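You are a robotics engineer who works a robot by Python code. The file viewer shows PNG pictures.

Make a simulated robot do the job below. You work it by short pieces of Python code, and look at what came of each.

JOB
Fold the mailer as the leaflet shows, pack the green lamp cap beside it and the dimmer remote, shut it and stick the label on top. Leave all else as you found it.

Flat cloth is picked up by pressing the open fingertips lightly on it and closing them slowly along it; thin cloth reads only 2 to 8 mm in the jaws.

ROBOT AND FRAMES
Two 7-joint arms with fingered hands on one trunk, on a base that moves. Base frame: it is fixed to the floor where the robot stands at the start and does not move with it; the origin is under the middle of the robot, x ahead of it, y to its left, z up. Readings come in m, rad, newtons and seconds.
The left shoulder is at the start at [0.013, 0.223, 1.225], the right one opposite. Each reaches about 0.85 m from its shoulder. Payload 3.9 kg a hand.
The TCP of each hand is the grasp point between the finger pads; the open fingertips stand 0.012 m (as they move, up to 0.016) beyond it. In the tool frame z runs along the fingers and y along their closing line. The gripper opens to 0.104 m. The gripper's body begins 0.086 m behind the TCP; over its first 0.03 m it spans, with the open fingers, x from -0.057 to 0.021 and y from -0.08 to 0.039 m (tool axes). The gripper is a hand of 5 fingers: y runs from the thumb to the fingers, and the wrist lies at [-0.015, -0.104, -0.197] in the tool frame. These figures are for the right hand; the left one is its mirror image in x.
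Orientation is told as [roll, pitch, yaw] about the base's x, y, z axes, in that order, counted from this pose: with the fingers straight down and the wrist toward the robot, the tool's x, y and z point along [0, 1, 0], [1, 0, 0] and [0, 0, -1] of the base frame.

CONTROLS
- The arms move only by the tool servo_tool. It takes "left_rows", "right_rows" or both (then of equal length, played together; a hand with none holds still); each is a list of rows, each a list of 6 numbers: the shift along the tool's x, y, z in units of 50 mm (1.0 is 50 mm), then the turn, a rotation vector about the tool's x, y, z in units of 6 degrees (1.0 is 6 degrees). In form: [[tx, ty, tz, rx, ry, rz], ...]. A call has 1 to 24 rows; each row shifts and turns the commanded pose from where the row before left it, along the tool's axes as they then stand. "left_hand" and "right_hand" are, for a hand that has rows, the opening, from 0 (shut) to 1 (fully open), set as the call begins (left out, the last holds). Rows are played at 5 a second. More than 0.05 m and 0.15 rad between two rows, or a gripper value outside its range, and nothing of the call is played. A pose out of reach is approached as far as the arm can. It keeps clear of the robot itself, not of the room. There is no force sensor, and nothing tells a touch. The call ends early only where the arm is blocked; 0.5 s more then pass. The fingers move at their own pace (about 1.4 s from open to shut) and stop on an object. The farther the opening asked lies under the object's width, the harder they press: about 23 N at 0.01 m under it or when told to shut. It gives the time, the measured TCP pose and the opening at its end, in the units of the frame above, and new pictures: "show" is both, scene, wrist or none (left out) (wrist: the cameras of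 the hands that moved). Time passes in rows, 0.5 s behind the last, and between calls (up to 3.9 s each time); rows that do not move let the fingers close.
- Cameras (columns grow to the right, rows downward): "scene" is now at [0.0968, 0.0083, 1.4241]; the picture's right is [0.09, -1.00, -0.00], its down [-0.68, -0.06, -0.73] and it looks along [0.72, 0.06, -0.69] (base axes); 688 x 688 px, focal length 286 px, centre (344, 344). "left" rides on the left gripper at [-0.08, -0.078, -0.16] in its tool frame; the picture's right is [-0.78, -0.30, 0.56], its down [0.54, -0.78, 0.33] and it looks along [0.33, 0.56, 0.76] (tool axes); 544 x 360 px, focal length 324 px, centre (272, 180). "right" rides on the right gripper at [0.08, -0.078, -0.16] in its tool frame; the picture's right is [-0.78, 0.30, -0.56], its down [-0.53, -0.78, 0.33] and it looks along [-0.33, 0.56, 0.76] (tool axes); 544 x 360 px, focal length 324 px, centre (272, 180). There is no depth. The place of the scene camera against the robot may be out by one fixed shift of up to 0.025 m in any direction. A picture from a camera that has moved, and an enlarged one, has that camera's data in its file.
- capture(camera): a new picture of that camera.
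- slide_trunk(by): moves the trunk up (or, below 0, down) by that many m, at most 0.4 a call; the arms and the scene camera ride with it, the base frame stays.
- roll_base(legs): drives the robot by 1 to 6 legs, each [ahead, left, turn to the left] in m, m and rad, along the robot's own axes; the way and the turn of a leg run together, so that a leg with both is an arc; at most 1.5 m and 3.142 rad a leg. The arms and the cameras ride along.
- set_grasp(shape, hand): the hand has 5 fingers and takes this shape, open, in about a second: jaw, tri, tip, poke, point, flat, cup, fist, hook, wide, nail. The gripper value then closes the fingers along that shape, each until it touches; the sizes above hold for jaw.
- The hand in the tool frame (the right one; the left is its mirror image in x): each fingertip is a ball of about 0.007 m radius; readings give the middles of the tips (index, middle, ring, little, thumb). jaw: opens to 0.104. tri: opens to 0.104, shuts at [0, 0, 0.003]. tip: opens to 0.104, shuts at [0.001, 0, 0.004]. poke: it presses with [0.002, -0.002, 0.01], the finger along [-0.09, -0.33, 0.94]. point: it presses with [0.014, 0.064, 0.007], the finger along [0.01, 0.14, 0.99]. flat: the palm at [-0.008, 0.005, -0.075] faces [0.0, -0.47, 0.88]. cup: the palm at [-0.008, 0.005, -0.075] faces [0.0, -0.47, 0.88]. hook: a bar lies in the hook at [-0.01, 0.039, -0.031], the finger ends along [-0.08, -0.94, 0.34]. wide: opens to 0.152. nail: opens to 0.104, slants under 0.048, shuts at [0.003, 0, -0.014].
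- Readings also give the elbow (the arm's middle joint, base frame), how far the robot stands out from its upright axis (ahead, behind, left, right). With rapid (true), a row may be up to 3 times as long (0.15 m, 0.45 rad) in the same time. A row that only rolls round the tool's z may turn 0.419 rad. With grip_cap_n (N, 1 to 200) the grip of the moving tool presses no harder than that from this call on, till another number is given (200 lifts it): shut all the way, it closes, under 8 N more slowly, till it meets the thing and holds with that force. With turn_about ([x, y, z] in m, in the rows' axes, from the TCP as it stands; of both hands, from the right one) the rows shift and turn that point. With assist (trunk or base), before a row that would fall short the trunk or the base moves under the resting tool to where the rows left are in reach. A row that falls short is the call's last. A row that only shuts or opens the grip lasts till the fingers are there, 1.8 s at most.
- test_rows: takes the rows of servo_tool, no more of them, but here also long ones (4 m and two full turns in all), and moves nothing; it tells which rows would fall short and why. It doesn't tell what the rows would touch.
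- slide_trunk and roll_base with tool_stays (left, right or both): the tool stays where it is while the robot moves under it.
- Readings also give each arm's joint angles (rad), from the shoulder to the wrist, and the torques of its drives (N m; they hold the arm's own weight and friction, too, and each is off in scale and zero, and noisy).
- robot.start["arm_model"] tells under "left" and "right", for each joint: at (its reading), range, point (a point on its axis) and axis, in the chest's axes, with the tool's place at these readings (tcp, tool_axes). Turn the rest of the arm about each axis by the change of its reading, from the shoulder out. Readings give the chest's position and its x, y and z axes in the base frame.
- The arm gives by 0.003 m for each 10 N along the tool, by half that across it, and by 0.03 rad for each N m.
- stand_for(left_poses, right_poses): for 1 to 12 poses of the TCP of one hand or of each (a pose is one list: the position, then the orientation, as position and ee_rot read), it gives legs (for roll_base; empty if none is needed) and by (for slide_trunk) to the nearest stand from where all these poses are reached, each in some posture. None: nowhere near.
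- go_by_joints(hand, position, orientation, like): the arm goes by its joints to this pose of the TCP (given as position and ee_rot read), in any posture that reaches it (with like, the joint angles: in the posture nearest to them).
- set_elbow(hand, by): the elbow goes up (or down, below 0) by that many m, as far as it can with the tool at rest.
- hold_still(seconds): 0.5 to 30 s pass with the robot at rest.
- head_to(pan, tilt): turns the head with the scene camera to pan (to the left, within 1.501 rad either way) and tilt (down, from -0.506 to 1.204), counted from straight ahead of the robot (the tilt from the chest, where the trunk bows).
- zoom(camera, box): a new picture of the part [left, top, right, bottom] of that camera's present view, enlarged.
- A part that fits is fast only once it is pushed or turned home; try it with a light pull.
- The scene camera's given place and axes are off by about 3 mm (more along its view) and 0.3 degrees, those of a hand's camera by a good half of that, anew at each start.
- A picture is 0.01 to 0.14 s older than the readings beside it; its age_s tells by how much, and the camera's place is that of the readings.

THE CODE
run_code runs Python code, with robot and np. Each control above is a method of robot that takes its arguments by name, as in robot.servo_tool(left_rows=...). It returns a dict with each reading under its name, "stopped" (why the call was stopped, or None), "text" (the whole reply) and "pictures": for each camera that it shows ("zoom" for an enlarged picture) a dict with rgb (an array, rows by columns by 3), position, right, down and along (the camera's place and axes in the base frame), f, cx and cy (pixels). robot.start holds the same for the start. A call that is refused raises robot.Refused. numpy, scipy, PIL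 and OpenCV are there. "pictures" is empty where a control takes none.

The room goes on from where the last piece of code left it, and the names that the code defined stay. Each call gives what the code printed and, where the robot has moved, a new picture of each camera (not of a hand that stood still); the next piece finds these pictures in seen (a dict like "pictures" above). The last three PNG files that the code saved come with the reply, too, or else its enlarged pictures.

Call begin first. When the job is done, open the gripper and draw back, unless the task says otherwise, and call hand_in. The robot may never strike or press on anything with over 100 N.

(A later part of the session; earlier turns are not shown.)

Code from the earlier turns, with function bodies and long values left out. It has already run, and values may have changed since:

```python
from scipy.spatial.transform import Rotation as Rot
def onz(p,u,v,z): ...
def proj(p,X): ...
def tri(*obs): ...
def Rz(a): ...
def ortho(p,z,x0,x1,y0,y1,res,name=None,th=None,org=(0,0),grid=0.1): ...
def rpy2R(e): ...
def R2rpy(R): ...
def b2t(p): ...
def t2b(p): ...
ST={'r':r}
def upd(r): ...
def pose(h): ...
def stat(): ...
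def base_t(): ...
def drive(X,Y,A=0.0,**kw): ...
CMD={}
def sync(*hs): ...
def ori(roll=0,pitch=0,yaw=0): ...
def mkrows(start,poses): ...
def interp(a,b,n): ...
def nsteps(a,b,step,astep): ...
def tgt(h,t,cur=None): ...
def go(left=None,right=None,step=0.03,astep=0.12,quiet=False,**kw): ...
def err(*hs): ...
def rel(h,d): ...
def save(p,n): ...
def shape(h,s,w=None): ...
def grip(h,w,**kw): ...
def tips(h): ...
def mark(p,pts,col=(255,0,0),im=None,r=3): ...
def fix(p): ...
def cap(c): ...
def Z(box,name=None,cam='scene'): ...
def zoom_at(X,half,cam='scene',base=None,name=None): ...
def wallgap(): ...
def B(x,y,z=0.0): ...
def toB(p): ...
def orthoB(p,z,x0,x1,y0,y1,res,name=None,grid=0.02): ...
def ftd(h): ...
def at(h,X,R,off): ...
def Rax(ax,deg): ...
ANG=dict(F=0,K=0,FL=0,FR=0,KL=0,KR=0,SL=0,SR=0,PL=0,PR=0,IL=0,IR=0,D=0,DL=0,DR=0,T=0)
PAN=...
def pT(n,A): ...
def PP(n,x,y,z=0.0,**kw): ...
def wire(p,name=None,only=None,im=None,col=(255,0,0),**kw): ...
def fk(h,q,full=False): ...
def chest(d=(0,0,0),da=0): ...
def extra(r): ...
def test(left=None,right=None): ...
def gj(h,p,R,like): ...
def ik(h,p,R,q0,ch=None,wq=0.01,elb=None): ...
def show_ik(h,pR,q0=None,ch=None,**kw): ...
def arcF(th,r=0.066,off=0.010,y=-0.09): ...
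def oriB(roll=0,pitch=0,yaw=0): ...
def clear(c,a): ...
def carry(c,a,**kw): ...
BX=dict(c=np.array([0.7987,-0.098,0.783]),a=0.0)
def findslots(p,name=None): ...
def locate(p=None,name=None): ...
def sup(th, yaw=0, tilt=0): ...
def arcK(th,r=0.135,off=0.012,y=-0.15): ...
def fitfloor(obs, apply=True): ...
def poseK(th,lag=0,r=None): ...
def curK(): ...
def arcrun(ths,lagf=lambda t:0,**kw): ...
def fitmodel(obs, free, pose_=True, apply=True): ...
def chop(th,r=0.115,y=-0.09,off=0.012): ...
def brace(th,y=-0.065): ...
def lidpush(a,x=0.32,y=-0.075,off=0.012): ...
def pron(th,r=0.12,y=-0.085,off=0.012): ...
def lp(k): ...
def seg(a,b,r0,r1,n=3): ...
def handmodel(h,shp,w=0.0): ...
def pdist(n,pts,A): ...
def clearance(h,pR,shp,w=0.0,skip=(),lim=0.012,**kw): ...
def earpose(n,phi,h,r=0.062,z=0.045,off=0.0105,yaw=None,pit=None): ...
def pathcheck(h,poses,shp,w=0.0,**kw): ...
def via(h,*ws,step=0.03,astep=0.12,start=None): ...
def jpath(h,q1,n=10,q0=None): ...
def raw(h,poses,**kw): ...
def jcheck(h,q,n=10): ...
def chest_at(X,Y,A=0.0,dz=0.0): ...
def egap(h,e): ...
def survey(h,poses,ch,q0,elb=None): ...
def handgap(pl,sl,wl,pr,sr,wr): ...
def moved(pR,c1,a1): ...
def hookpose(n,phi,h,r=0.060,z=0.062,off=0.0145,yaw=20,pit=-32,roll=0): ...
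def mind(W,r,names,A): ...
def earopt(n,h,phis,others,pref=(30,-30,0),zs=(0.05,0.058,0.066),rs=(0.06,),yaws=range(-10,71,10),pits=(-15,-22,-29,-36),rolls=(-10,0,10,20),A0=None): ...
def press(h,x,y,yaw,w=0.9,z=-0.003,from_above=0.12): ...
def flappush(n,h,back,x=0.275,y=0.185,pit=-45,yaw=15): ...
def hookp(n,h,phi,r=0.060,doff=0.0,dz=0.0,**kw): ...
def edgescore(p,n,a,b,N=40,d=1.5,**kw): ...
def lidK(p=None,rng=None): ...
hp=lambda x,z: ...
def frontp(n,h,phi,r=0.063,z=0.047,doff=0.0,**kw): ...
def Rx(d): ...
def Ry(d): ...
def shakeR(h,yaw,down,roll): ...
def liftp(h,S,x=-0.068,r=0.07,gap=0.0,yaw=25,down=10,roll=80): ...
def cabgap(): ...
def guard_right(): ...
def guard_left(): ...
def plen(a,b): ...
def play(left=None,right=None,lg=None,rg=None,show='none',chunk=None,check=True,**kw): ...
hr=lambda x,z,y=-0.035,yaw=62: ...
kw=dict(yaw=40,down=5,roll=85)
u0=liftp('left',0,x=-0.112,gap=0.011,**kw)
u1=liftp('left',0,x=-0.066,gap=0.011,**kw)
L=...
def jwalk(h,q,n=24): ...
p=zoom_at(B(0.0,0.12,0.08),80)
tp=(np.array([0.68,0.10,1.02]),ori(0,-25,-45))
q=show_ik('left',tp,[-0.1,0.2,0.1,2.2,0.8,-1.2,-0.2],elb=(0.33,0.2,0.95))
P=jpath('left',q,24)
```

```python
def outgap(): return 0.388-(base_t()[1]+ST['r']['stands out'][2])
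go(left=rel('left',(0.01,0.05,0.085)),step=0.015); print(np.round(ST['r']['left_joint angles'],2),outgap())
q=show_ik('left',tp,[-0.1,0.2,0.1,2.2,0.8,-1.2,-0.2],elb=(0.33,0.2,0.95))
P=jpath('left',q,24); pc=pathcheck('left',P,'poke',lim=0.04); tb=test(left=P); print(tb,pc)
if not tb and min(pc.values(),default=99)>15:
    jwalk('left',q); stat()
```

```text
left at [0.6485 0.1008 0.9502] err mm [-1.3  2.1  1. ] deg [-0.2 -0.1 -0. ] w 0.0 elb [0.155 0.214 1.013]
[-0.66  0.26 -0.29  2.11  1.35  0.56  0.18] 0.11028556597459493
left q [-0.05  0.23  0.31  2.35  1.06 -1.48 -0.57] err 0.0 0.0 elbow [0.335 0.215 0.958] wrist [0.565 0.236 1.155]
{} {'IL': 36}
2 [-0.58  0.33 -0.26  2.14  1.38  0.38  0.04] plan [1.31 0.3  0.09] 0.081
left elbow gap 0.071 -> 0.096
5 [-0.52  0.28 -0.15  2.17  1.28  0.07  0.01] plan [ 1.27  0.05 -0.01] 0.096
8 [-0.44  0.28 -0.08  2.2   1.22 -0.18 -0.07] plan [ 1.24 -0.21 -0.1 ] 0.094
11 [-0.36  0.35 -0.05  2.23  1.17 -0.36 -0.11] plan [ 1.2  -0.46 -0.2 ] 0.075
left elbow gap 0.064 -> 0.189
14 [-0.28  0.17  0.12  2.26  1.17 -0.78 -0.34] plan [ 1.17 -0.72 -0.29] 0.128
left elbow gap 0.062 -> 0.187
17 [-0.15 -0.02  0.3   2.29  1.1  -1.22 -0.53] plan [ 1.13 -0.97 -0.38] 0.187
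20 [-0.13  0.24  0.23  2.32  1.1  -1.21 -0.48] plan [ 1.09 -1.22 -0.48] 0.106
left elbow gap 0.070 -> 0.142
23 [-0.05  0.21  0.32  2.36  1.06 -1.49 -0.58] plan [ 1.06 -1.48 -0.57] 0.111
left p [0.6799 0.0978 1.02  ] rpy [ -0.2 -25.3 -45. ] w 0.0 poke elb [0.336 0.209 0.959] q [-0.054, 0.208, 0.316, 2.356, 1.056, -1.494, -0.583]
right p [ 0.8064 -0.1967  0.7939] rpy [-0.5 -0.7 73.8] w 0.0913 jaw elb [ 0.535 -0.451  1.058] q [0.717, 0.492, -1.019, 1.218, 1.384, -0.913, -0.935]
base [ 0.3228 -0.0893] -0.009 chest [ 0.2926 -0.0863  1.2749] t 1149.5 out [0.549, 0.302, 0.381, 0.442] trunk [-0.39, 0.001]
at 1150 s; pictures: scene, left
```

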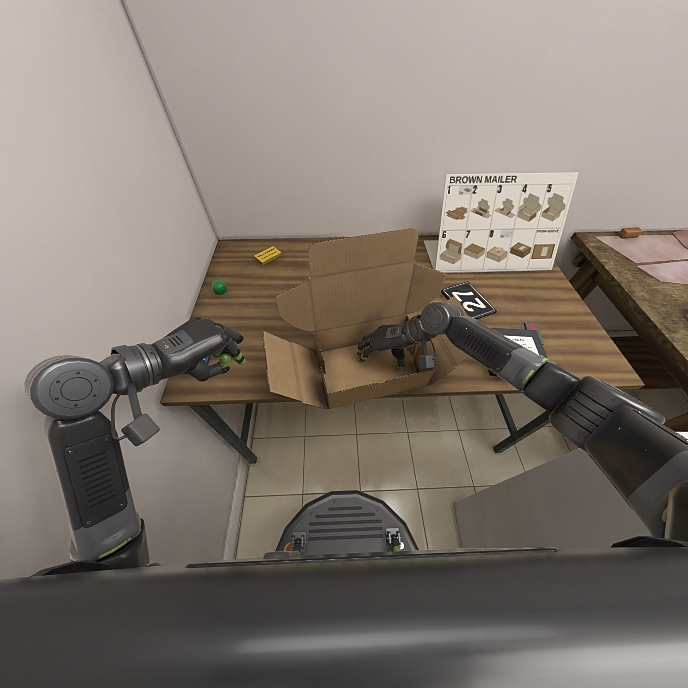

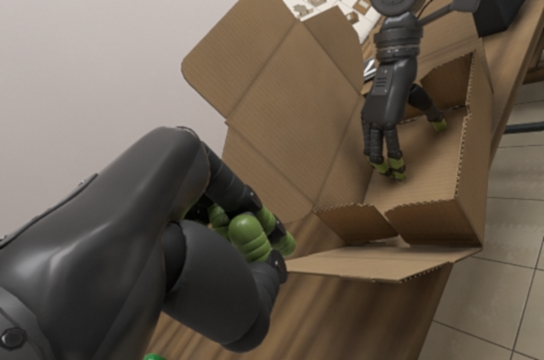

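```python
shape('left','jaw',0.9)
def rollF(S,th,d):
    a0=np.radians(S-90); a1=a0+np.radians(th/2); a2=a0+np.radians(th); e=lambda a: np.array([np.sin(a),np.cos(a)])
    return np.array([0,-0.0015])+0.0895*e(a0)+0.0065*e(a1)+d*e(a2)+0.0085*np.array([-np.cos(a2),np.sin(a2)])
def rollpose(h,F,pit,w,x0=-0.012):
    sy=1 if h=='left' else -1
    R=oriB(0,pit,-sy*90)
    return at(h,B(x0,sy*(0.135-F[0]),F[1]),R,[0,0.007+0.052*w,0.004])
RS={'t':[0,1,2,3,4],'S':[52,70,88,90,90],'th':[0,12,30,55,95],'d':[.072,.069,.067,.064,.060],'pit':[-22,-28,-33,-38,-39]}
def roll1(h,t,du=0.0,dz=0.0,w=0.9):
    g=lambda k: np.interp(t,RS['t'],RS[k])
    return rollpose(h,rollF(g('S'),g('th'),g('d'))+np.array([du,dz]),g('pit'),w),dict(S=g('S'),th=g('th'))
def roll2(h,th,S=90):
    F=rollF(S,th,np.interp(th,[95,180],[0.060,0.051])); T=np.array([-0.009,np.interp(th,[95,180],[0.033,0.038])])
    v=F-T; w=(np.linalg.norm(v)-0.015)/0.104; pit=-np.degrees(np.arctan2(v[1],v[0]))
    return rollpose(h,F,pit,w),w,pit
def sang(h,S,th):
    s=h[0].upper(); return {'S'+s:S,'P'+s:th/2,'I'+s:th/2}
for t in (0,1,2,3,4):
    pR,a=roll1('left',t); print(t,a,clearance('left',pR,'jaw',0.9,**sang('left',a['S'],a['th'])),handgap(pR,'jaw',0.9,CMD['right'],'jaw',0.9))
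for th in (95,110,130,150,165,180):
    pR,w,pit=roll2('left',th); print(th,round(w,2),round(pit),clearance('left',pR,'jaw',w,**sang('left',90,th)),handgap(pR,'jaw',w,CMD['right'],'jaw',0.9))
ps=[roll1('left',0,du=-0.02,dz=0.04)[0]]+[roll1('left',t)[0] for t in (0,2,4)]+[roll2('left',th)[0] for th in (130,180)]
survey('left',ps,chest(),ST['r']['left_joint angles'],elb=(0.45,0.15,0.95)); print(test(left=via('left',*ps)))
```

```text
0 {'S': np.float64(52.0), 'th': np.float64(0.0)} {'IL': (-7, (28, 55, -13))} 0.228
1 {'S': np.float64(70.0), 'th': np.float64(12.0)} {'IL': (-1, (-6, 54, 4))} 0.189
2 {'S': np.float64(88.0), 'th': np.float64(30.0)} {'IL': (-2, (-6, 54, 4))} 0.126
3 {'S': np.float64(90.0), 'th': np.float64(55.0)} {'IL': (-3, (11, 54, 4))} 0.091
4 {'S': np.float64(90.0), 'th': np.float64(95.0)} {'SL': (9, (0, -55, 3)), 'IL': (-3, (-6, 54, 4))} 0.059
95 0.79 -40 {'FL': (3, (0, -49, 3)), 'SL': (-1, (0, -49, 3)), 'IL': (-3, (-6, 48, 4))} 0.059
110 0.68 -32 {'FL': (3, (0, -43, 3)), 'SL': (-1, (0, -43, 3)), 'IL': (-3, (-6, 42, 4))} 0.054
130 0.52 -22 {'FL': (2, (0, -35, 3)), 'SL': (-1, (0, -35, 3)), 'IL': (-3, (-6, 34, 4))} 0.054
150 0.35 -12 {'FL': (2, (0, -26, 3)), 'SL': (-1, (0, -26, 3)), 'IL': (-2, (11, 25, 4))} 0.062
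165 0.22 -5 {'FL': (2, (0, -19, 3)), 'KL': (8, (27, 18, 0)), 'SL': (-1, (0, -19, 3)), 'IL': (-2, (11, 18, 4))} 0.067
180 0.09 2 {'FL': (2, (0, -13, 3)), 'KL': (-5, (27, 12, 0)), 'SL': (-2, (0, -13, 3)), 'IL': (-1, (-6, 12, 4))} 0.069
[ 0.27  0.17  0.41  1.67  1.17 -1.96 -1.3 ] 0.0 0.0 elb [0.437 0.197 0.971] gap 0.123 wr [0.696 0.314 1.076]
[ 0.27  0.05  0.46  1.6   1.02 -1.95 -1.44] 0.0 0.0 elb [0.438 0.161 0.966] gap 0.159 wr [0.701 0.295 1.036]
[ 0.25 -0.04  0.2   1.6   1.14 -1.66 -1.32] 0.0 0.0 elb [0.432 0.126 0.963] gap 0.194 wr [0.724 0.185 1.023]
[ 0.24 -0.02  0.08  1.31  1.29 -1.43 -1.56] 0.0 0.0 elb [0.43  0.131 0.962] gap 0.189 wr [0.731 0.15  0.935]
[ 0.26  0.03 -0.1   1.42  1.05 -1.37 -1.32] 0.0 0.0 elb [0.437 0.144 0.965] gap 0.176 wr [0.738 0.116 0.978]
[ 0.35  0.04 -0.28  1.48  0.66 -1.5  -1.03] 0.0 0.0 elb [0.463 0.143 0.975] gap 0.177 wr [0.75  0.06  1.026]
{}
at 1151 s; pictures: scene, left
```

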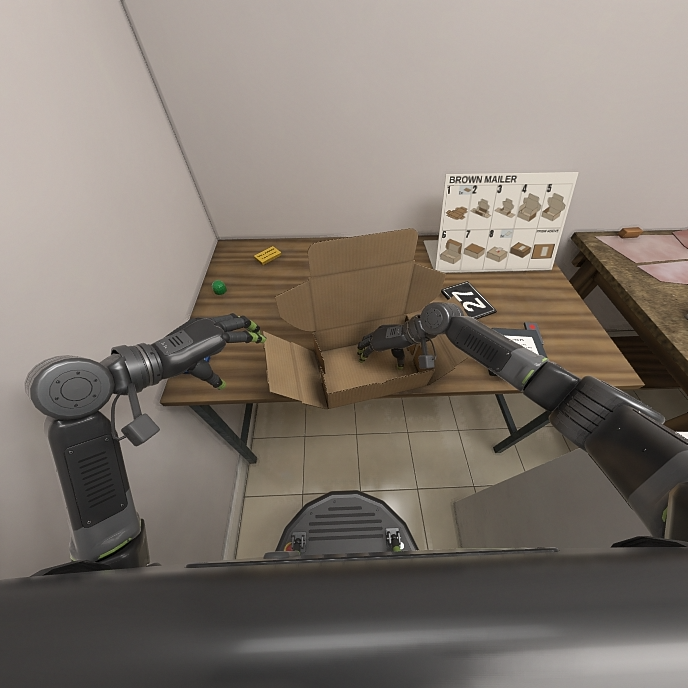

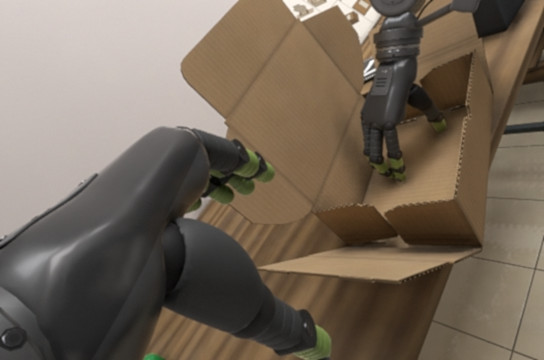

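```python
def rollpose(h,F,pit,w,x0=-0.012,yaw=90):
    sy=1 if h=='left' else -1
    R=oriB(0,pit,-sy*yaw)
    return at(h,B(x0,sy*(0.135-F[0]),F[1]),R,[0,0.007+0.052*w,0.004])
RS['yaw']=[62,75,88,90,90]
def roll1(h,t,du=0.0,dz=0.0,w=0.9):
    g=lambda k: np.interp(t,RS['t'],RS[k])
    return rollpose(h,rollF(g('S'),g('th'),g('d'))+np.array([du,dz]),g('pit'),w,yaw=g('yaw')),dict(S=g('S'),th=g('th'))
s1=roll1('left',0,du=-0.022,dz=0.055)[0]; s0=roll1('left',0,du=-0.022)[0]
survey('left',[s1,s0,roll1('left',0.5)[0],roll1('left',1)[0]],chest(),ST['r']['left_joint angles'],elb=(0.45,0.15,0.95))
P=via('left',s1,s0,step=0.015,astep=0.06); print(pathcheck('left',P,'jaw',0.9),test(left=P))
for i in range(0,len(P),3):
    play(left=P[i:i+3],check=False)
    if outgap()<0.025: print('wall',outgap()); break
err('left'); print(outgap())
p=zoom_at(B(0.0,0.16,0.10),80); wire(p,'w.png')
```

```text
[ 0.05 -0.02  0.53  2.09  0.98 -1.74 -1.02] 0.0 0.0 elb [0.367 0.137 0.949] gap 0.183 wr [0.596 0.276 1.091]
[ 0.04 -0.13  0.6   1.97  0.9  -1.71 -1.24] 0.0 0.0 elb [0.362 0.103 0.951] gap 0.217 wr [0.596 0.276 1.036]
[ 0.06 -0.12  0.47  1.94  0.94 -1.69 -1.21] 0.0 0.0 elb [0.372 0.105 0.951] gap 0.215 wr [0.624 0.245 1.043]
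[ 0.1  -0.07  0.38  1.87  1.03 -1.67 -1.21] 0.0 0.0 elb [0.385 0.119 0.952] gap 0.201 wr [0.651 0.231 1.042]
{'IL': 8} {}
left at [0.6923 0.1351 0.8933] err mm [-1.8 -0.1  1.1] deg [ 0.1  0.1 -0.1] w 0.0944 elb [0.31  0.213 0.961]
0.05028556597459499
at 1155 s; pictures: scene, left, w.png
```

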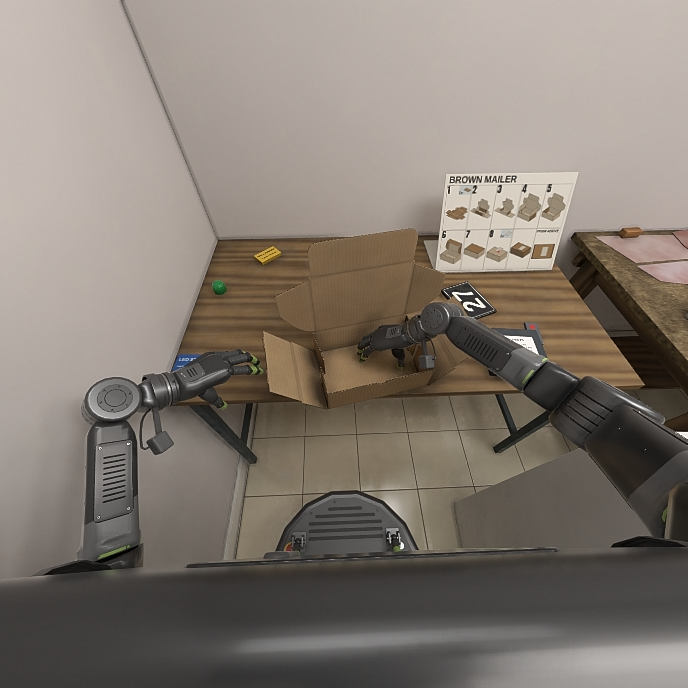

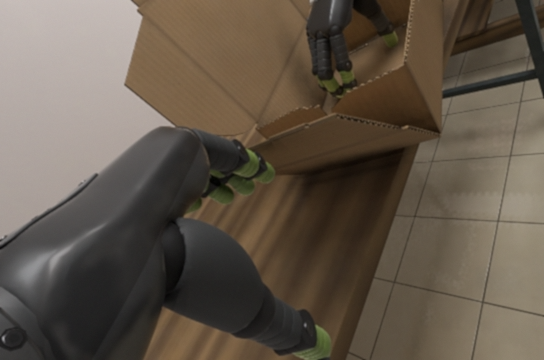

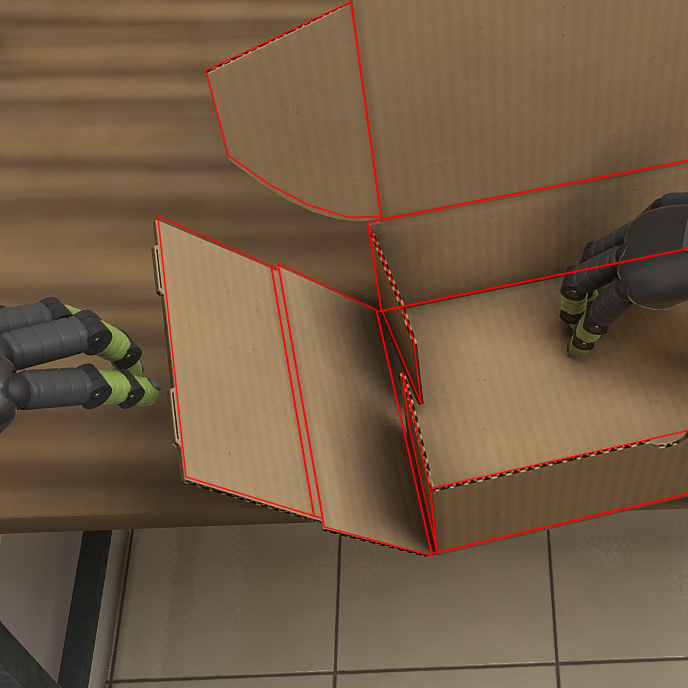

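```python
def look(h,name='w.png',**kw):
    sy=1 if h=='left' else -1
    p=zoom_at(B(0.0,sy*0.11,0.09),70); wire(p,name,only=[n for n in PAN if n[-1]==h[0].upper() or n in('F','K')],**kw); 
    T=np.array([toB(t) for t in tips(h)]); print('tips u,z',np.c_[0.135-sy*T[:,1],T[:,2]].round(4).tolist()); return p
P=via('left',roll1('left',0)[0],step=0.008)+[roll1('left',t)[0] for t in np.linspace(0,1,8)[1:]]
play(left=P); look('left','w0.png',**sang('left',70,12))
play(left=[roll1('left',t)[0] for t in np.linspace(1,2,9)[1:]]); err('left','right')
p=look('left',**sang('left',88,30))
```

```text
tips u,z [[-0.0521, 0.1554], [-0.0556, 0.1561], [-0.0612, 0.1599], [-0.0758, 0.1734], [-0.1466, 0.1059]]
left at [ 0.7459 -0.0061  0.917 ] err mm [-1.6  3.3  2.5] deg [ 0.2  0.2 -0.2] w 0.0942 elb [0.417 0.206 0.966]
right at [ 0.8064 -0.1969  0.7939] err mm [3.  1.8 9.9] deg [ 0.8 -0.8  0.1] w 0.0897 elb [ 0.532 -0.454  1.058]
tips u,z [[0.0182, 0.159], [0.0191, 0.1599], [0.0167, 0.1636], [0.0045, 0.1761], [-0.0732, 0.102]]
at 1162 s; pictures: scene, left, w0.png, w.png
```

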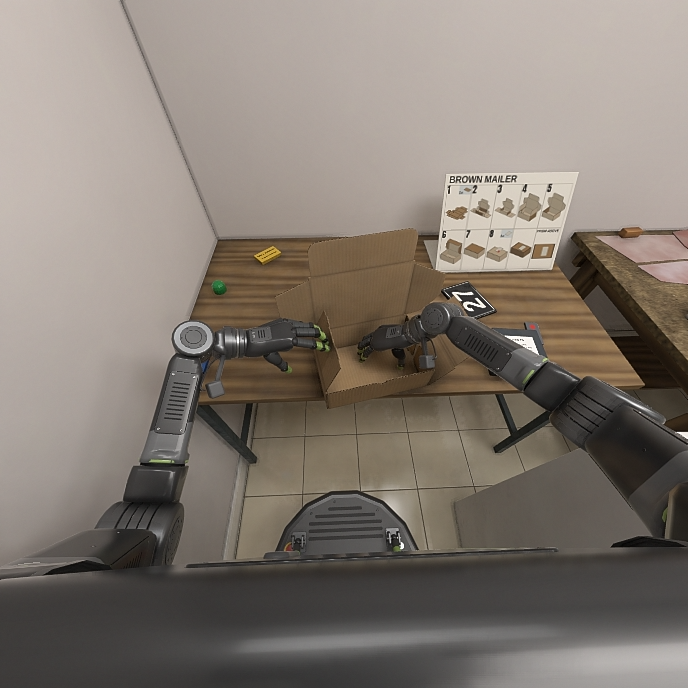

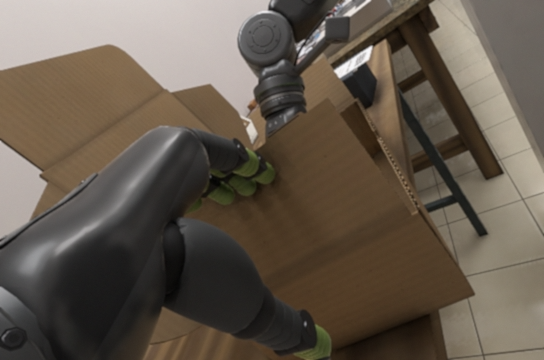

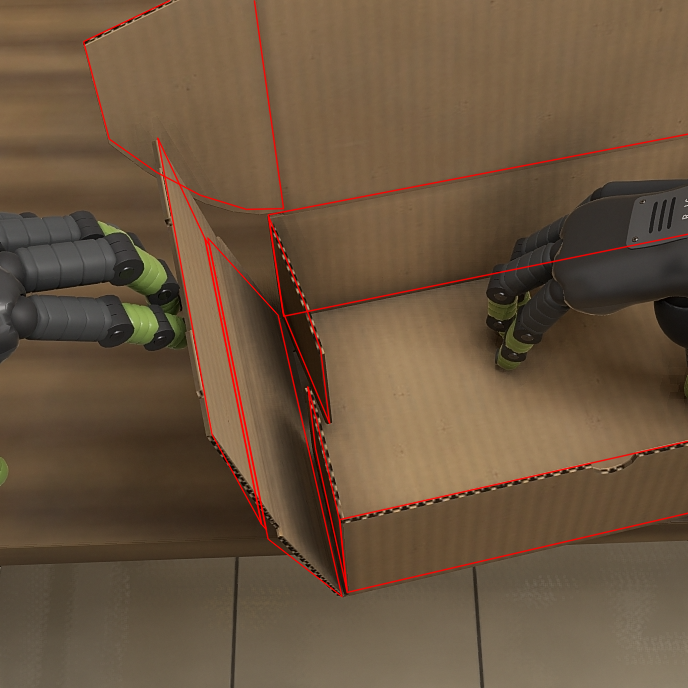

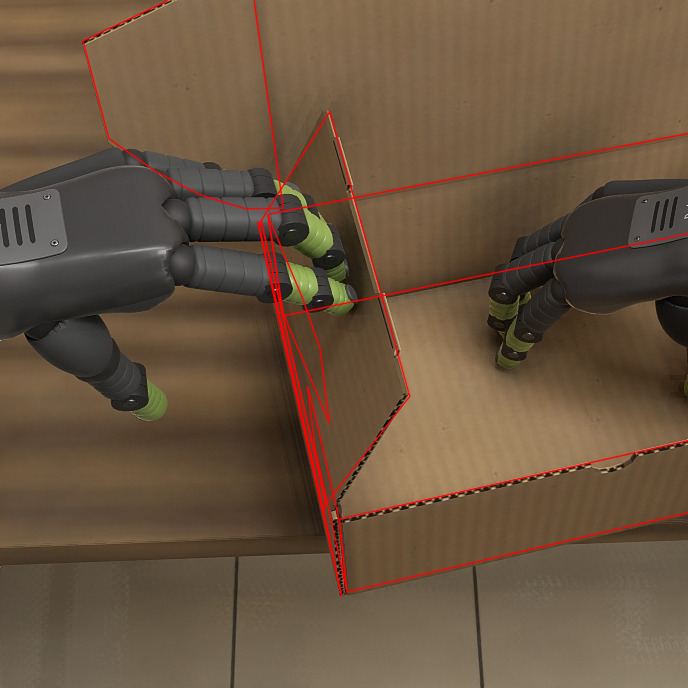

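```python
play(left=[roll1('left',t)[0] for t in np.linspace(2,3,7)[1:]]); look('left','w0.png',**sang('left',90,55))
play(left=[roll1('left',t)[0] for t in np.linspace(3,4,10)[1:]]); err('left','right')
p=look('left',**sang('left',90,95)); print(ftd('left').round(4))
pr=cap('right'); save(pr,'r.png')
```

```text
tips u,z [[0.0471, 0.14], [0.0474, 0.1395], [0.0456, 0.1436], [0.0326, 0.1549], [-0.0387, 0.0735]]
left at [ 0.7582 -0.0511  0.8485] err mm [-0.4  2.9  0.6] deg [-0.1 -0.1 -0.2] w 0.0932 elb [0.435 0.201 0.972]
right at [ 0.8065 -0.197   0.7939] err mm [3.1 1.7 9.9] deg [ 0.9 -0.7 -0.1] w 0.09 elb [ 0.534 -0.454  1.061]
tips u,z [[0.0625, 0.0962], [0.0626, 0.0962], [0.0607, 0.1001], [0.0477, 0.1113], [-0.0228, 0.0287]]
[[-0.0062  0.0539  0.0042]
 [ 0.0109  0.0539  0.0042]
 [ 0.0265  0.0548  0.    ]
 [ 0.0429  0.0517 -0.0169]
 [ 0.     -0.0549  0.0028]]
at 1166 s; pictures: scene, left, w0.png, w.png, r.png
```

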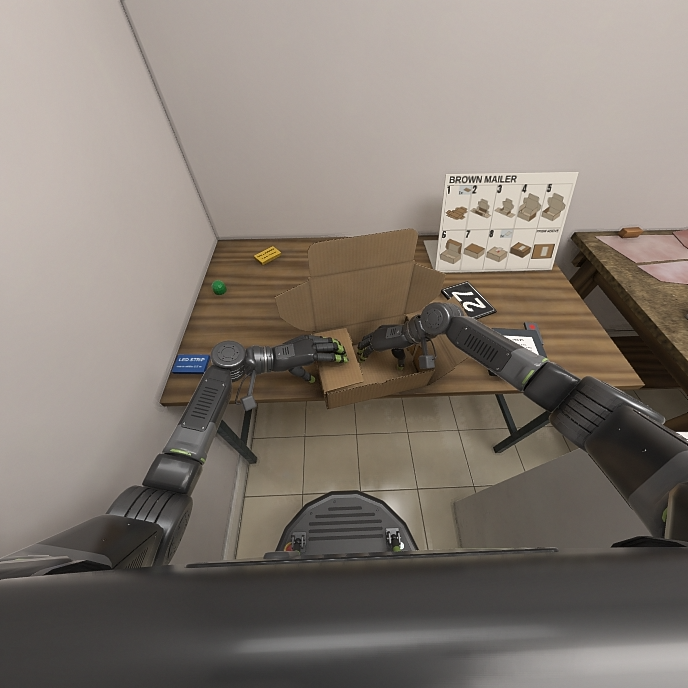

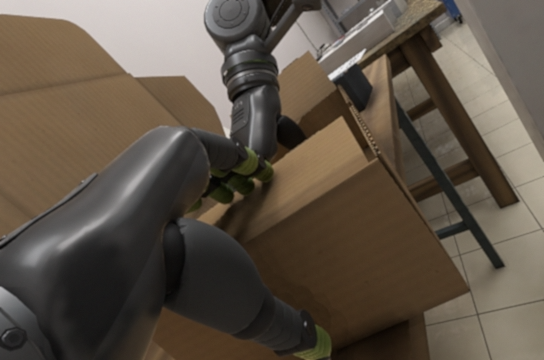

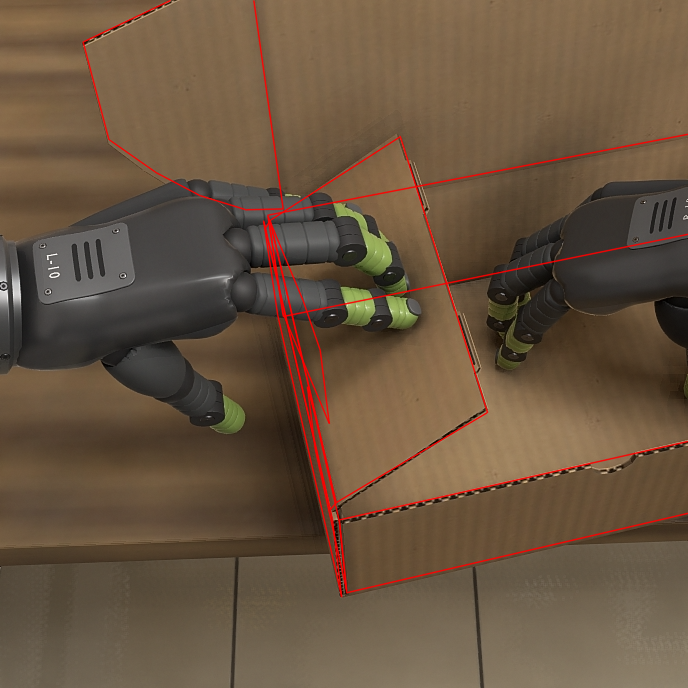

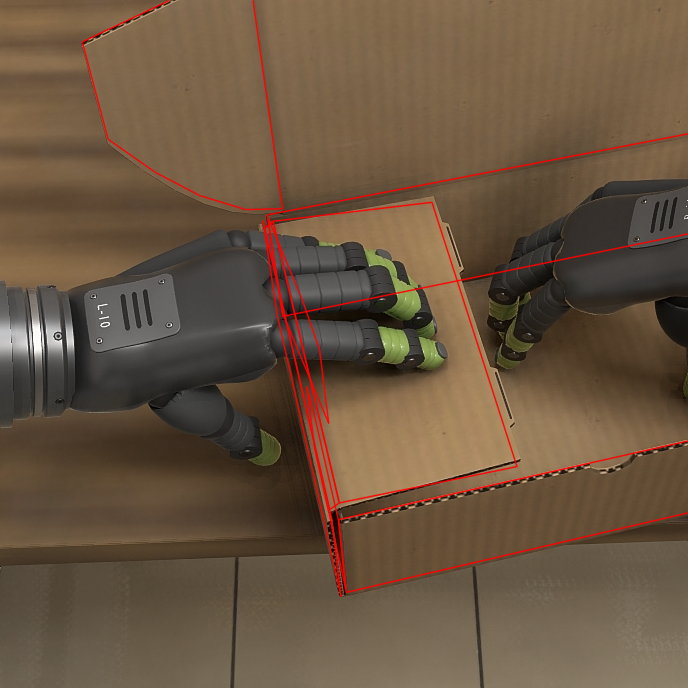

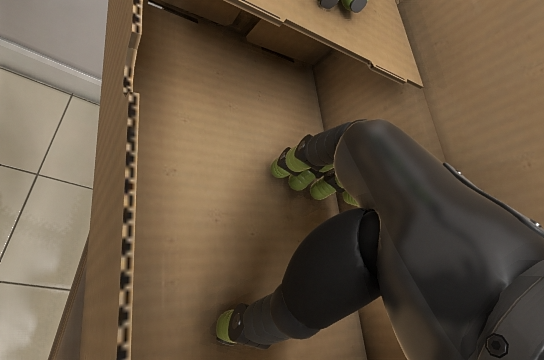

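```python
def tipuz(h):
    sy=1 if h=='left' else -1
    T=np.array([toB(t) for t in tips(h)]); return np.c_[0.135-sy*T[:,1],T[:,2]]
def rollstep(h,th):
    pR,w,pit=roll2(h,th)
    play(**{h:[pR,pR],('lg' if h=='left' else 'rg'):w},check=False)
    T=tipuz(h); print(th,'w %.2f'%w,'real',round(ST['r'][h+'_width'],4),'idx',T[0].round(4),'mid',T[1].round(4),'thumb',T[4].round(4),'plan',rollF(90,th,np.interp(th,[95,180],[0.060,0.051])).round(4))
for th in (99,106,113,120,127,135): rollstep('left',th)
err('left','right'); print(ftd('left').round(4))
p=look('left',**sang('left',90,135)); pr=cap('right'); save(pr,'r.png')
```

```text
99 w 0.76 real 0.0848 idx [0.0646 0.0936] mid [0.0668 0.0956] thumb [-0.0091  0.0348] plan [0.0651 0.0913]
106 w 0.71 real 0.0688 idx [0.0615 0.085 ] mid [0.0615 0.0854] thumb [-0.0096  0.037 ] plan [0.0641 0.0839]
113 w 0.65 real 0.0673 idx [0.0624 0.0789] mid [0.0617 0.0795] thumb [-0.0091  0.0386] plan [0.0622 0.0767]
120 w 0.60 real 0.0613 idx [0.0581 0.0717] mid [0.0598 0.0731] thumb [-0.0076  0.0385] plan [0.0595 0.0699]
127 w 0.54 real 0.0538 idx [0.0547 0.0645] mid [0.0536 0.0644] thumb [-0.0087  0.038 ] plan [0.0561 0.0636]
135 w 0.47 real 0.0489 idx [0.0499 0.0584] mid [0.0498 0.0594] thumb [-0.0095  0.0385] plan [0.0514 0.0571]
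left at [ 0.7566 -0.0519  0.8341] err mm [-1.9  1.5  1. ] deg [-0.2 -0.  -0.1] w 0.0489 elb [0.455 0.219 0.982]
right at [ 0.8066 -0.1968  0.7935] err mm [3.2 1.8 9.5] deg [ 0.5 -0.6  0. ] w 0.0893 elb [ 0.537 -0.453  1.059]
[[-0.0065  0.032   0.0039]
 [ 0.0119  0.0323  0.0029]
 [ 0.0268  0.0324 -0.0006]
 [ 0.0429  0.0299 -0.0132]
 [-0.0005 -0.0306  0.0023]]
tips u,z [[0.0499, 0.0584], [0.0498, 0.0594], [0.0488, 0.0627], [0.0421, 0.0737], [-0.0095, 0.0385]]
at 1172 s; pictures: scene, left, w.png, r.png
```

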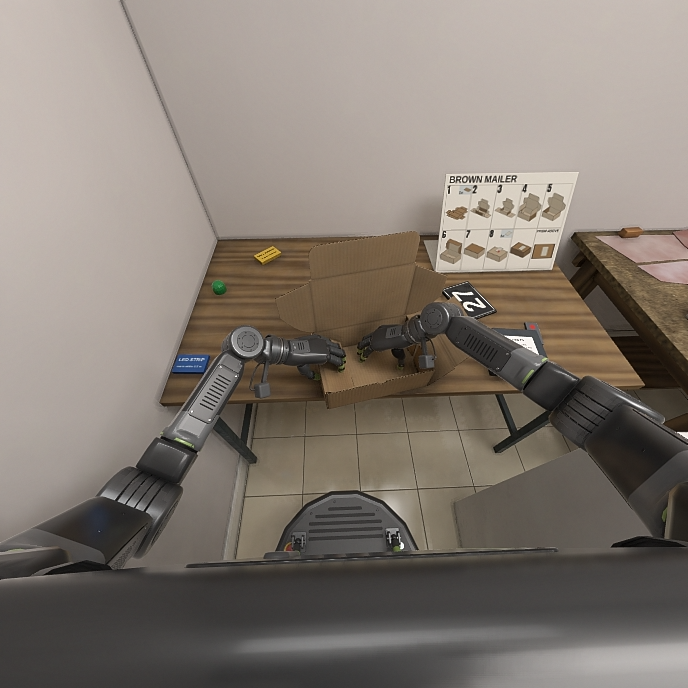

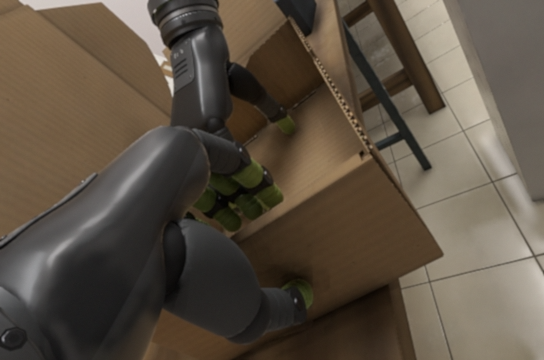

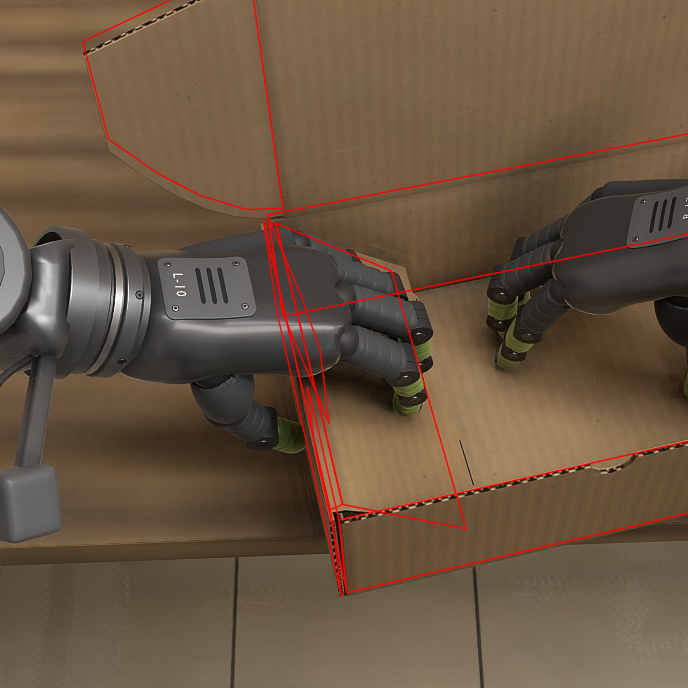

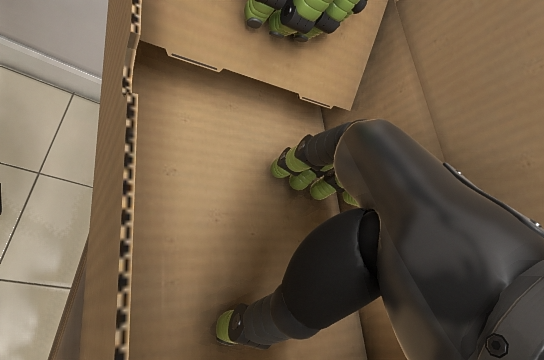

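```python
for th in (142,149,156,163): rollstep('left',th)
pr=cap('right'); save(Z([100,0,400,200],None,'right'),'r0.png')
for th in (169,175,180): rollstep('left',th)
err('left','right'); print(ftd('left').round(4))
p=look('left',**sang('left',90,180)); save(Z([100,0,400,200],None,'right'),'r.png')
```

```text
142 w 0.41 real 0.0422 idx [0.0461 0.0542] mid [0.0458 0.0539] thumb [-0.0103  0.0387] plan [0.0467 0.052 ]
149 w 0.35 real 0.0381 idx [0.0407 0.0486] mid [0.0412 0.0502] thumb [-0.0082  0.0396] plan [0.0415 0.0476]
156 w 0.29 real 0.0283 idx [0.0318 0.045 ] mid [0.0335 0.0462] thumb [-0.008  0.04 ] plan [0.0359 0.0439]
163 w 0.23 real 0.0244 idx [0.0255 0.0439] mid [0.0254 0.044 ] thumb [-0.009   0.0419] plan [0.03  0.041]
169 w 0.18 real 0.0209 idx [0.0252 0.0413] mid [0.0262 0.0413] thumb [-0.0073  0.0404] plan [0.0248 0.039 ]
175 w 0.13 real 0.0188 idx [0.0253 0.0404] mid [0.0259 0.0408] thumb [-0.0075  0.0413] plan [0.0195 0.0377]
180 w 0.09 real 0.0193 idx [0.0227 0.0405] mid [0.0237 0.0403] thumb [-0.0093  0.0425] plan [0.015 0.037]
left at [ 0.7541 -0.0383  0.8281] err mm [-0.9 -1.2  3.6] deg [-0.8 -0.4  0. ] w 0.0193 elb [0.489 0.216 0.999]
right at [ 0.8067 -0.1966  0.7934] err mm [3.2 2.1 9.4] deg [ 0.8 -0.5  0.3] w 0.09 elb [ 0.533 -0.452  1.06 ]
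[[-0.0071  0.0182  0.0041]
 [ 0.0101  0.0192  0.0043]
 [ 0.0283  0.0177  0.0004]
 [ 0.0434  0.015  -0.0119]
 [ 0.0004 -0.0139  0.003 ]]
tips u,z [[0.0227, 0.0405], [0.0237, 0.0403], [0.0223, 0.0444], [0.02, 0.0568], [-0.0093, 0.0425]]
at 1179 s; pictures: scene, left, r0.png, w.png, r.png
```

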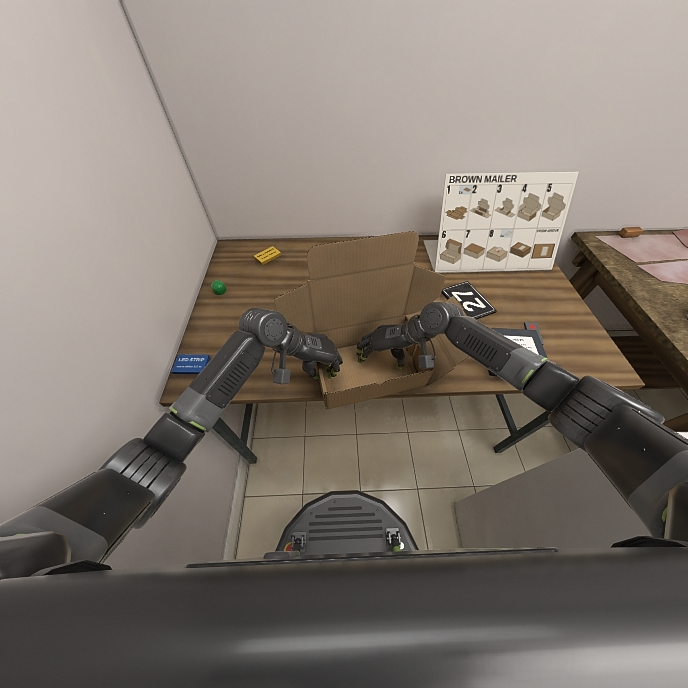

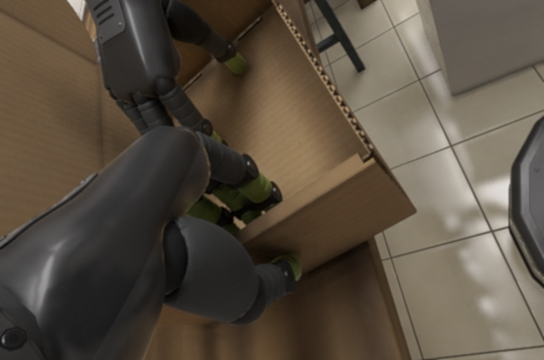

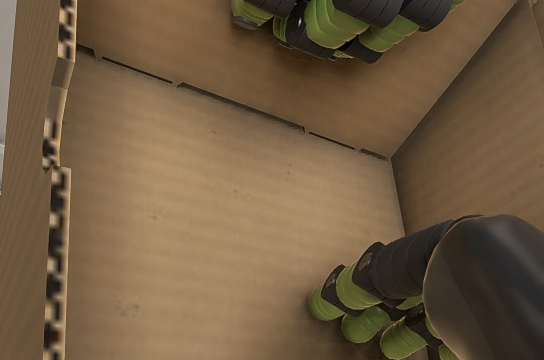

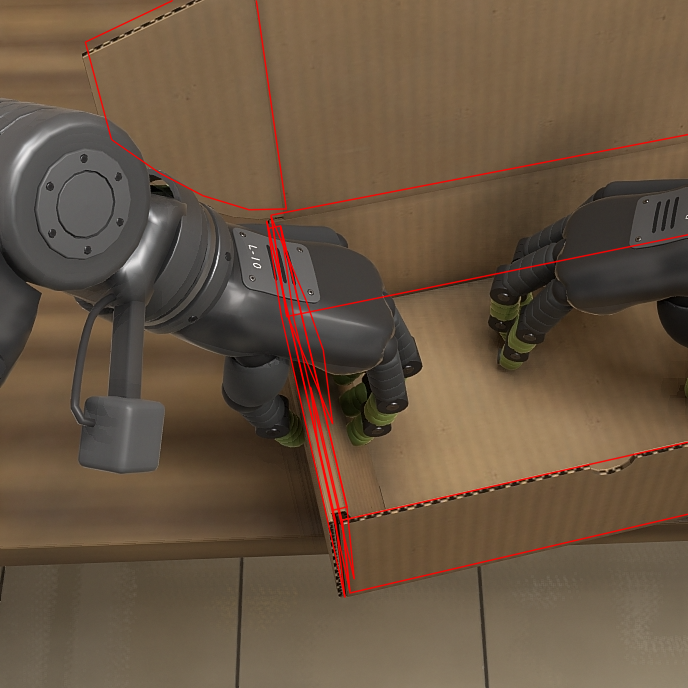

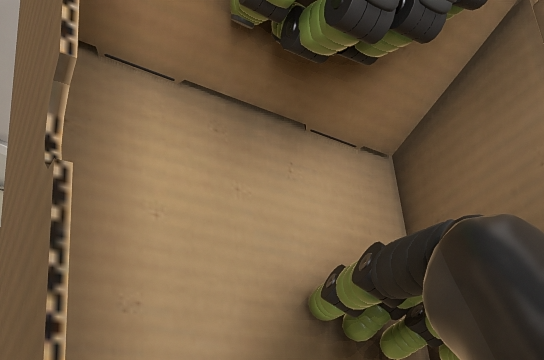

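```python
pR=(CMD['left'][0]+np.array([0,0,0.004]),CMD['left'][1])
play(left=[pR]*3,check=False); print(tipuz('left').round(4))
play(left=[pR]*8,lg=0.0,check=False); print(tipuz('left').round(4),ST['r']['left_width'])
err('left','right')
p=look('left',**sang('left',90,180)); save(Z([100,0,400,200],None,'right'),'r.png')
```

```text
[[ 0.0216  0.0414]
 [ 0.023   0.041 ]
 [ 0.0215  0.045 ]
 [ 0.0191  0.0574]
 [-0.0101  0.0433]]
[[ 0.0215  0.0413]
 [ 0.0215  0.042 ]
 [ 0.0216  0.045 ]
 [ 0.0193  0.0574]
 [-0.0101  0.0433]] 0.0191
left at [ 0.7547 -0.0373  0.8289] err mm [-0.3 -0.2  0.4] deg [-0.5 -0.2 -0.1] w 0.0191 elb [0.49  0.22  1.001]
right at [ 0.8061 -0.1941  0.7942] err mm [ 2.6  4.6 10.2] deg [ 1.  -0.5  0.3] w 0.0898 elb [ 0.536 -0.452  1.058]
tips u,z [[0.0215, 0.0413], [0.0215, 0.042], [0.0216, 0.045], [0.0193, 0.0574], [-0.0101, 0.0433]]
at 1182 s; pictures: scene, w.png, r.png
```

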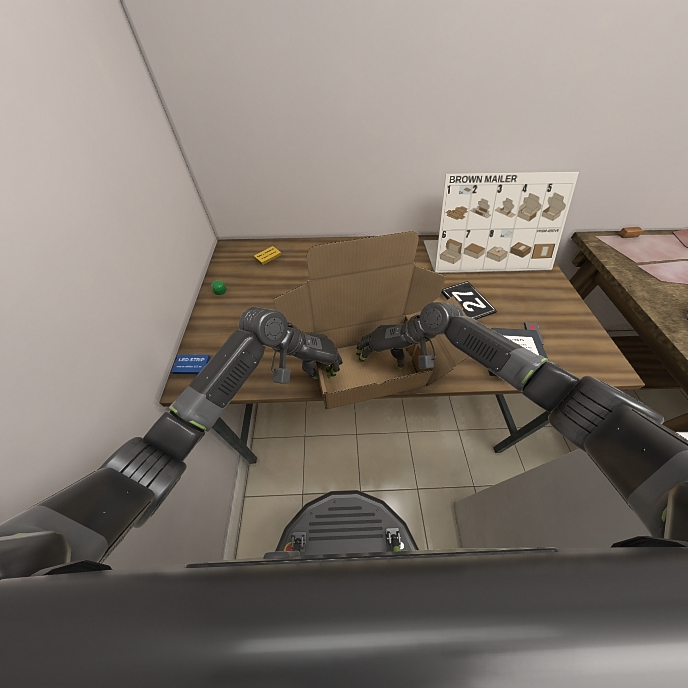

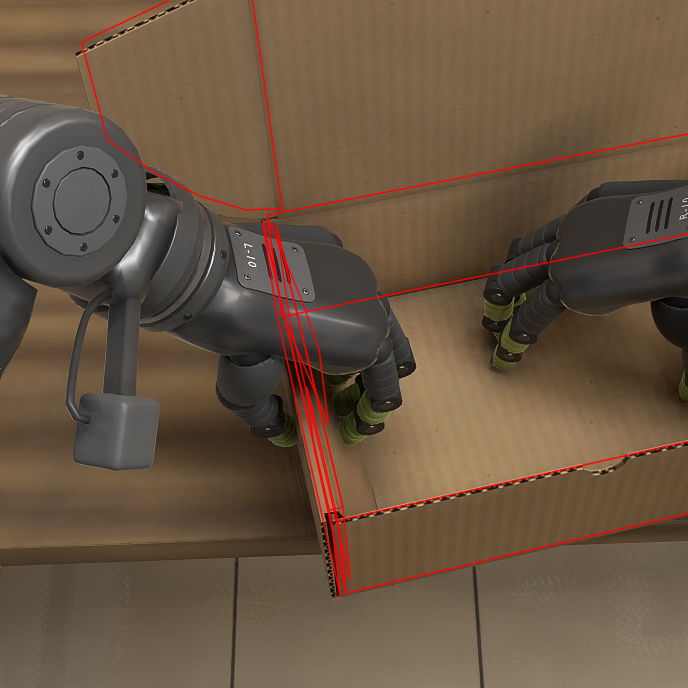

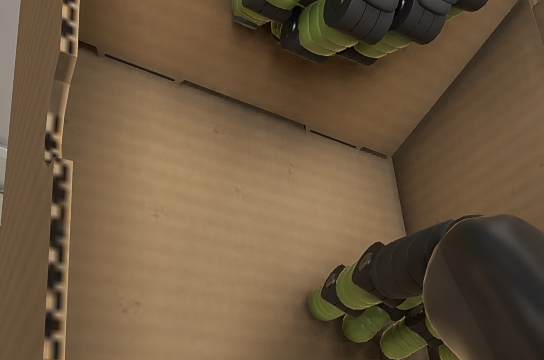

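```python
z1=zoom_at(B(-0.085,0.13,0.07),22,name='a.png')
pl=cap('left'); z2=Z([320,120,440,200],'b.png','left')
z3=Z([130,10,260,96],'c.png','right')
pr=cap('right')
zr=Z([100,0,400,200],None,'right')
for uv in ((105,55),(175,80),(182,82),(305,127),(312,131),(356,146),(392,156),(80,44)): print(uv,toB(b2t(onz(zr,*uv,0.783))).round(4))
```

```text
(105, 55) [-0.0563  0.1057  0.    ]
(175, 80) [-0.0293  0.1062  0.    ]
(182, 82) [-0.0264  0.1065  0.    ]
(305, 127) [0.0326 0.107  0.    ]
(312, 131) [0.0364 0.1062 0.    ]
(356, 146) [0.0624 0.1071 0.    ]
(392, 156) [0.0863 0.1093 0.    ]
(80, 44) [-0.065   0.1065  0.    ]
at 1182 s; pictures: a.png, b.png, c.png
```

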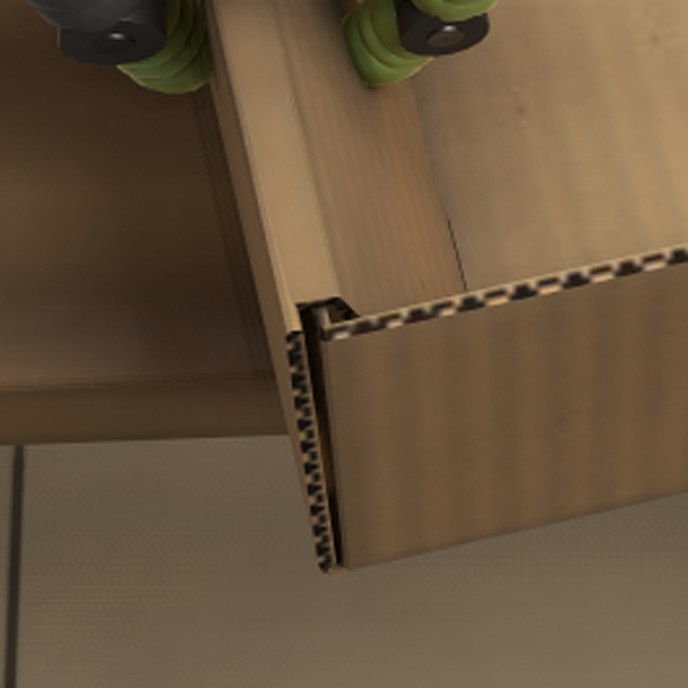

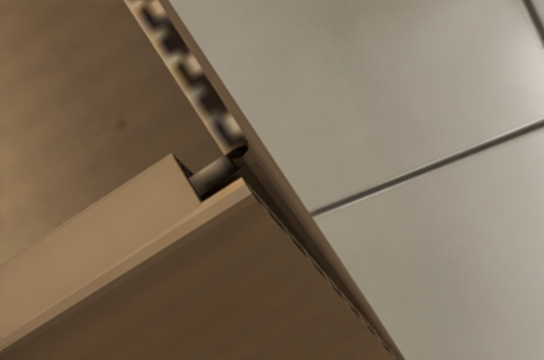

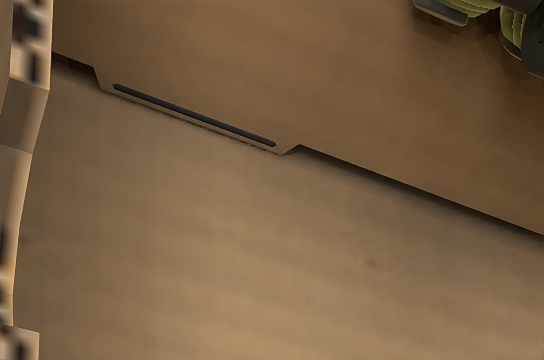

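```python
def tilt(h,deg,pt=None):
    # turn the hand about the blank's x axis through the thumb tip; positive lifts the fingers
    sy=1 if h=='left' else -1
    p0,R0=CMD[h]; c=pt if pt is not None else p0+R0@ftd(h)[4]
    ax=Rz(BX['a'])@np.array([1.0,0,0]); Rr=Rot.from_rotvec(ax*np.radians(-sy*deg)).as_matrix()
    return (c+Rr@(p0-c),Rr@R0)
for k in range(4):
    pR=tilt('left',4); play(left=[pR]*3,check=False); T=tipuz('left'); print(k,T[0].round(4),T[1].round(4),T[4].round(4),ST['r']['left_width']); 
    if ST['r']['left_width']<0.012: break
err('left','right')
save(Z([100,0,400,200],None,'right'),'r.png'); z1=zoom_at(B(-0.085,0.13,0.07),22,name='a.png')
```

```text
0 [0.0202 0.0425] [0.022  0.0431] [-0.0108  0.0436] 0.018
1 [0.0173 0.0441] [0.0192 0.0436] [-0.0116  0.0431] 0.0169
2 [0.0173 0.0451] [0.0176 0.0445] [-0.0098  0.0439] 0.0169
3 [0.0171 0.0463] [0.018  0.0459] [-0.0079  0.0437] 0.0158
left at [ 0.7519 -0.035   0.8296] err mm [-3.   1.2 -2.3] deg [ 0.6  0.4 -0.5] w 0.0158 elb [0.46  0.232 0.992]
right at [ 0.8061 -0.1936  0.7941] err mm [ 2.6  5.1 10.1] deg [ 1.  -0.6  0.3] w 0.0882 elb [ 0.536 -0.452  1.058]
at 1185 s; pictures: scene, left, r.png, a.png
```

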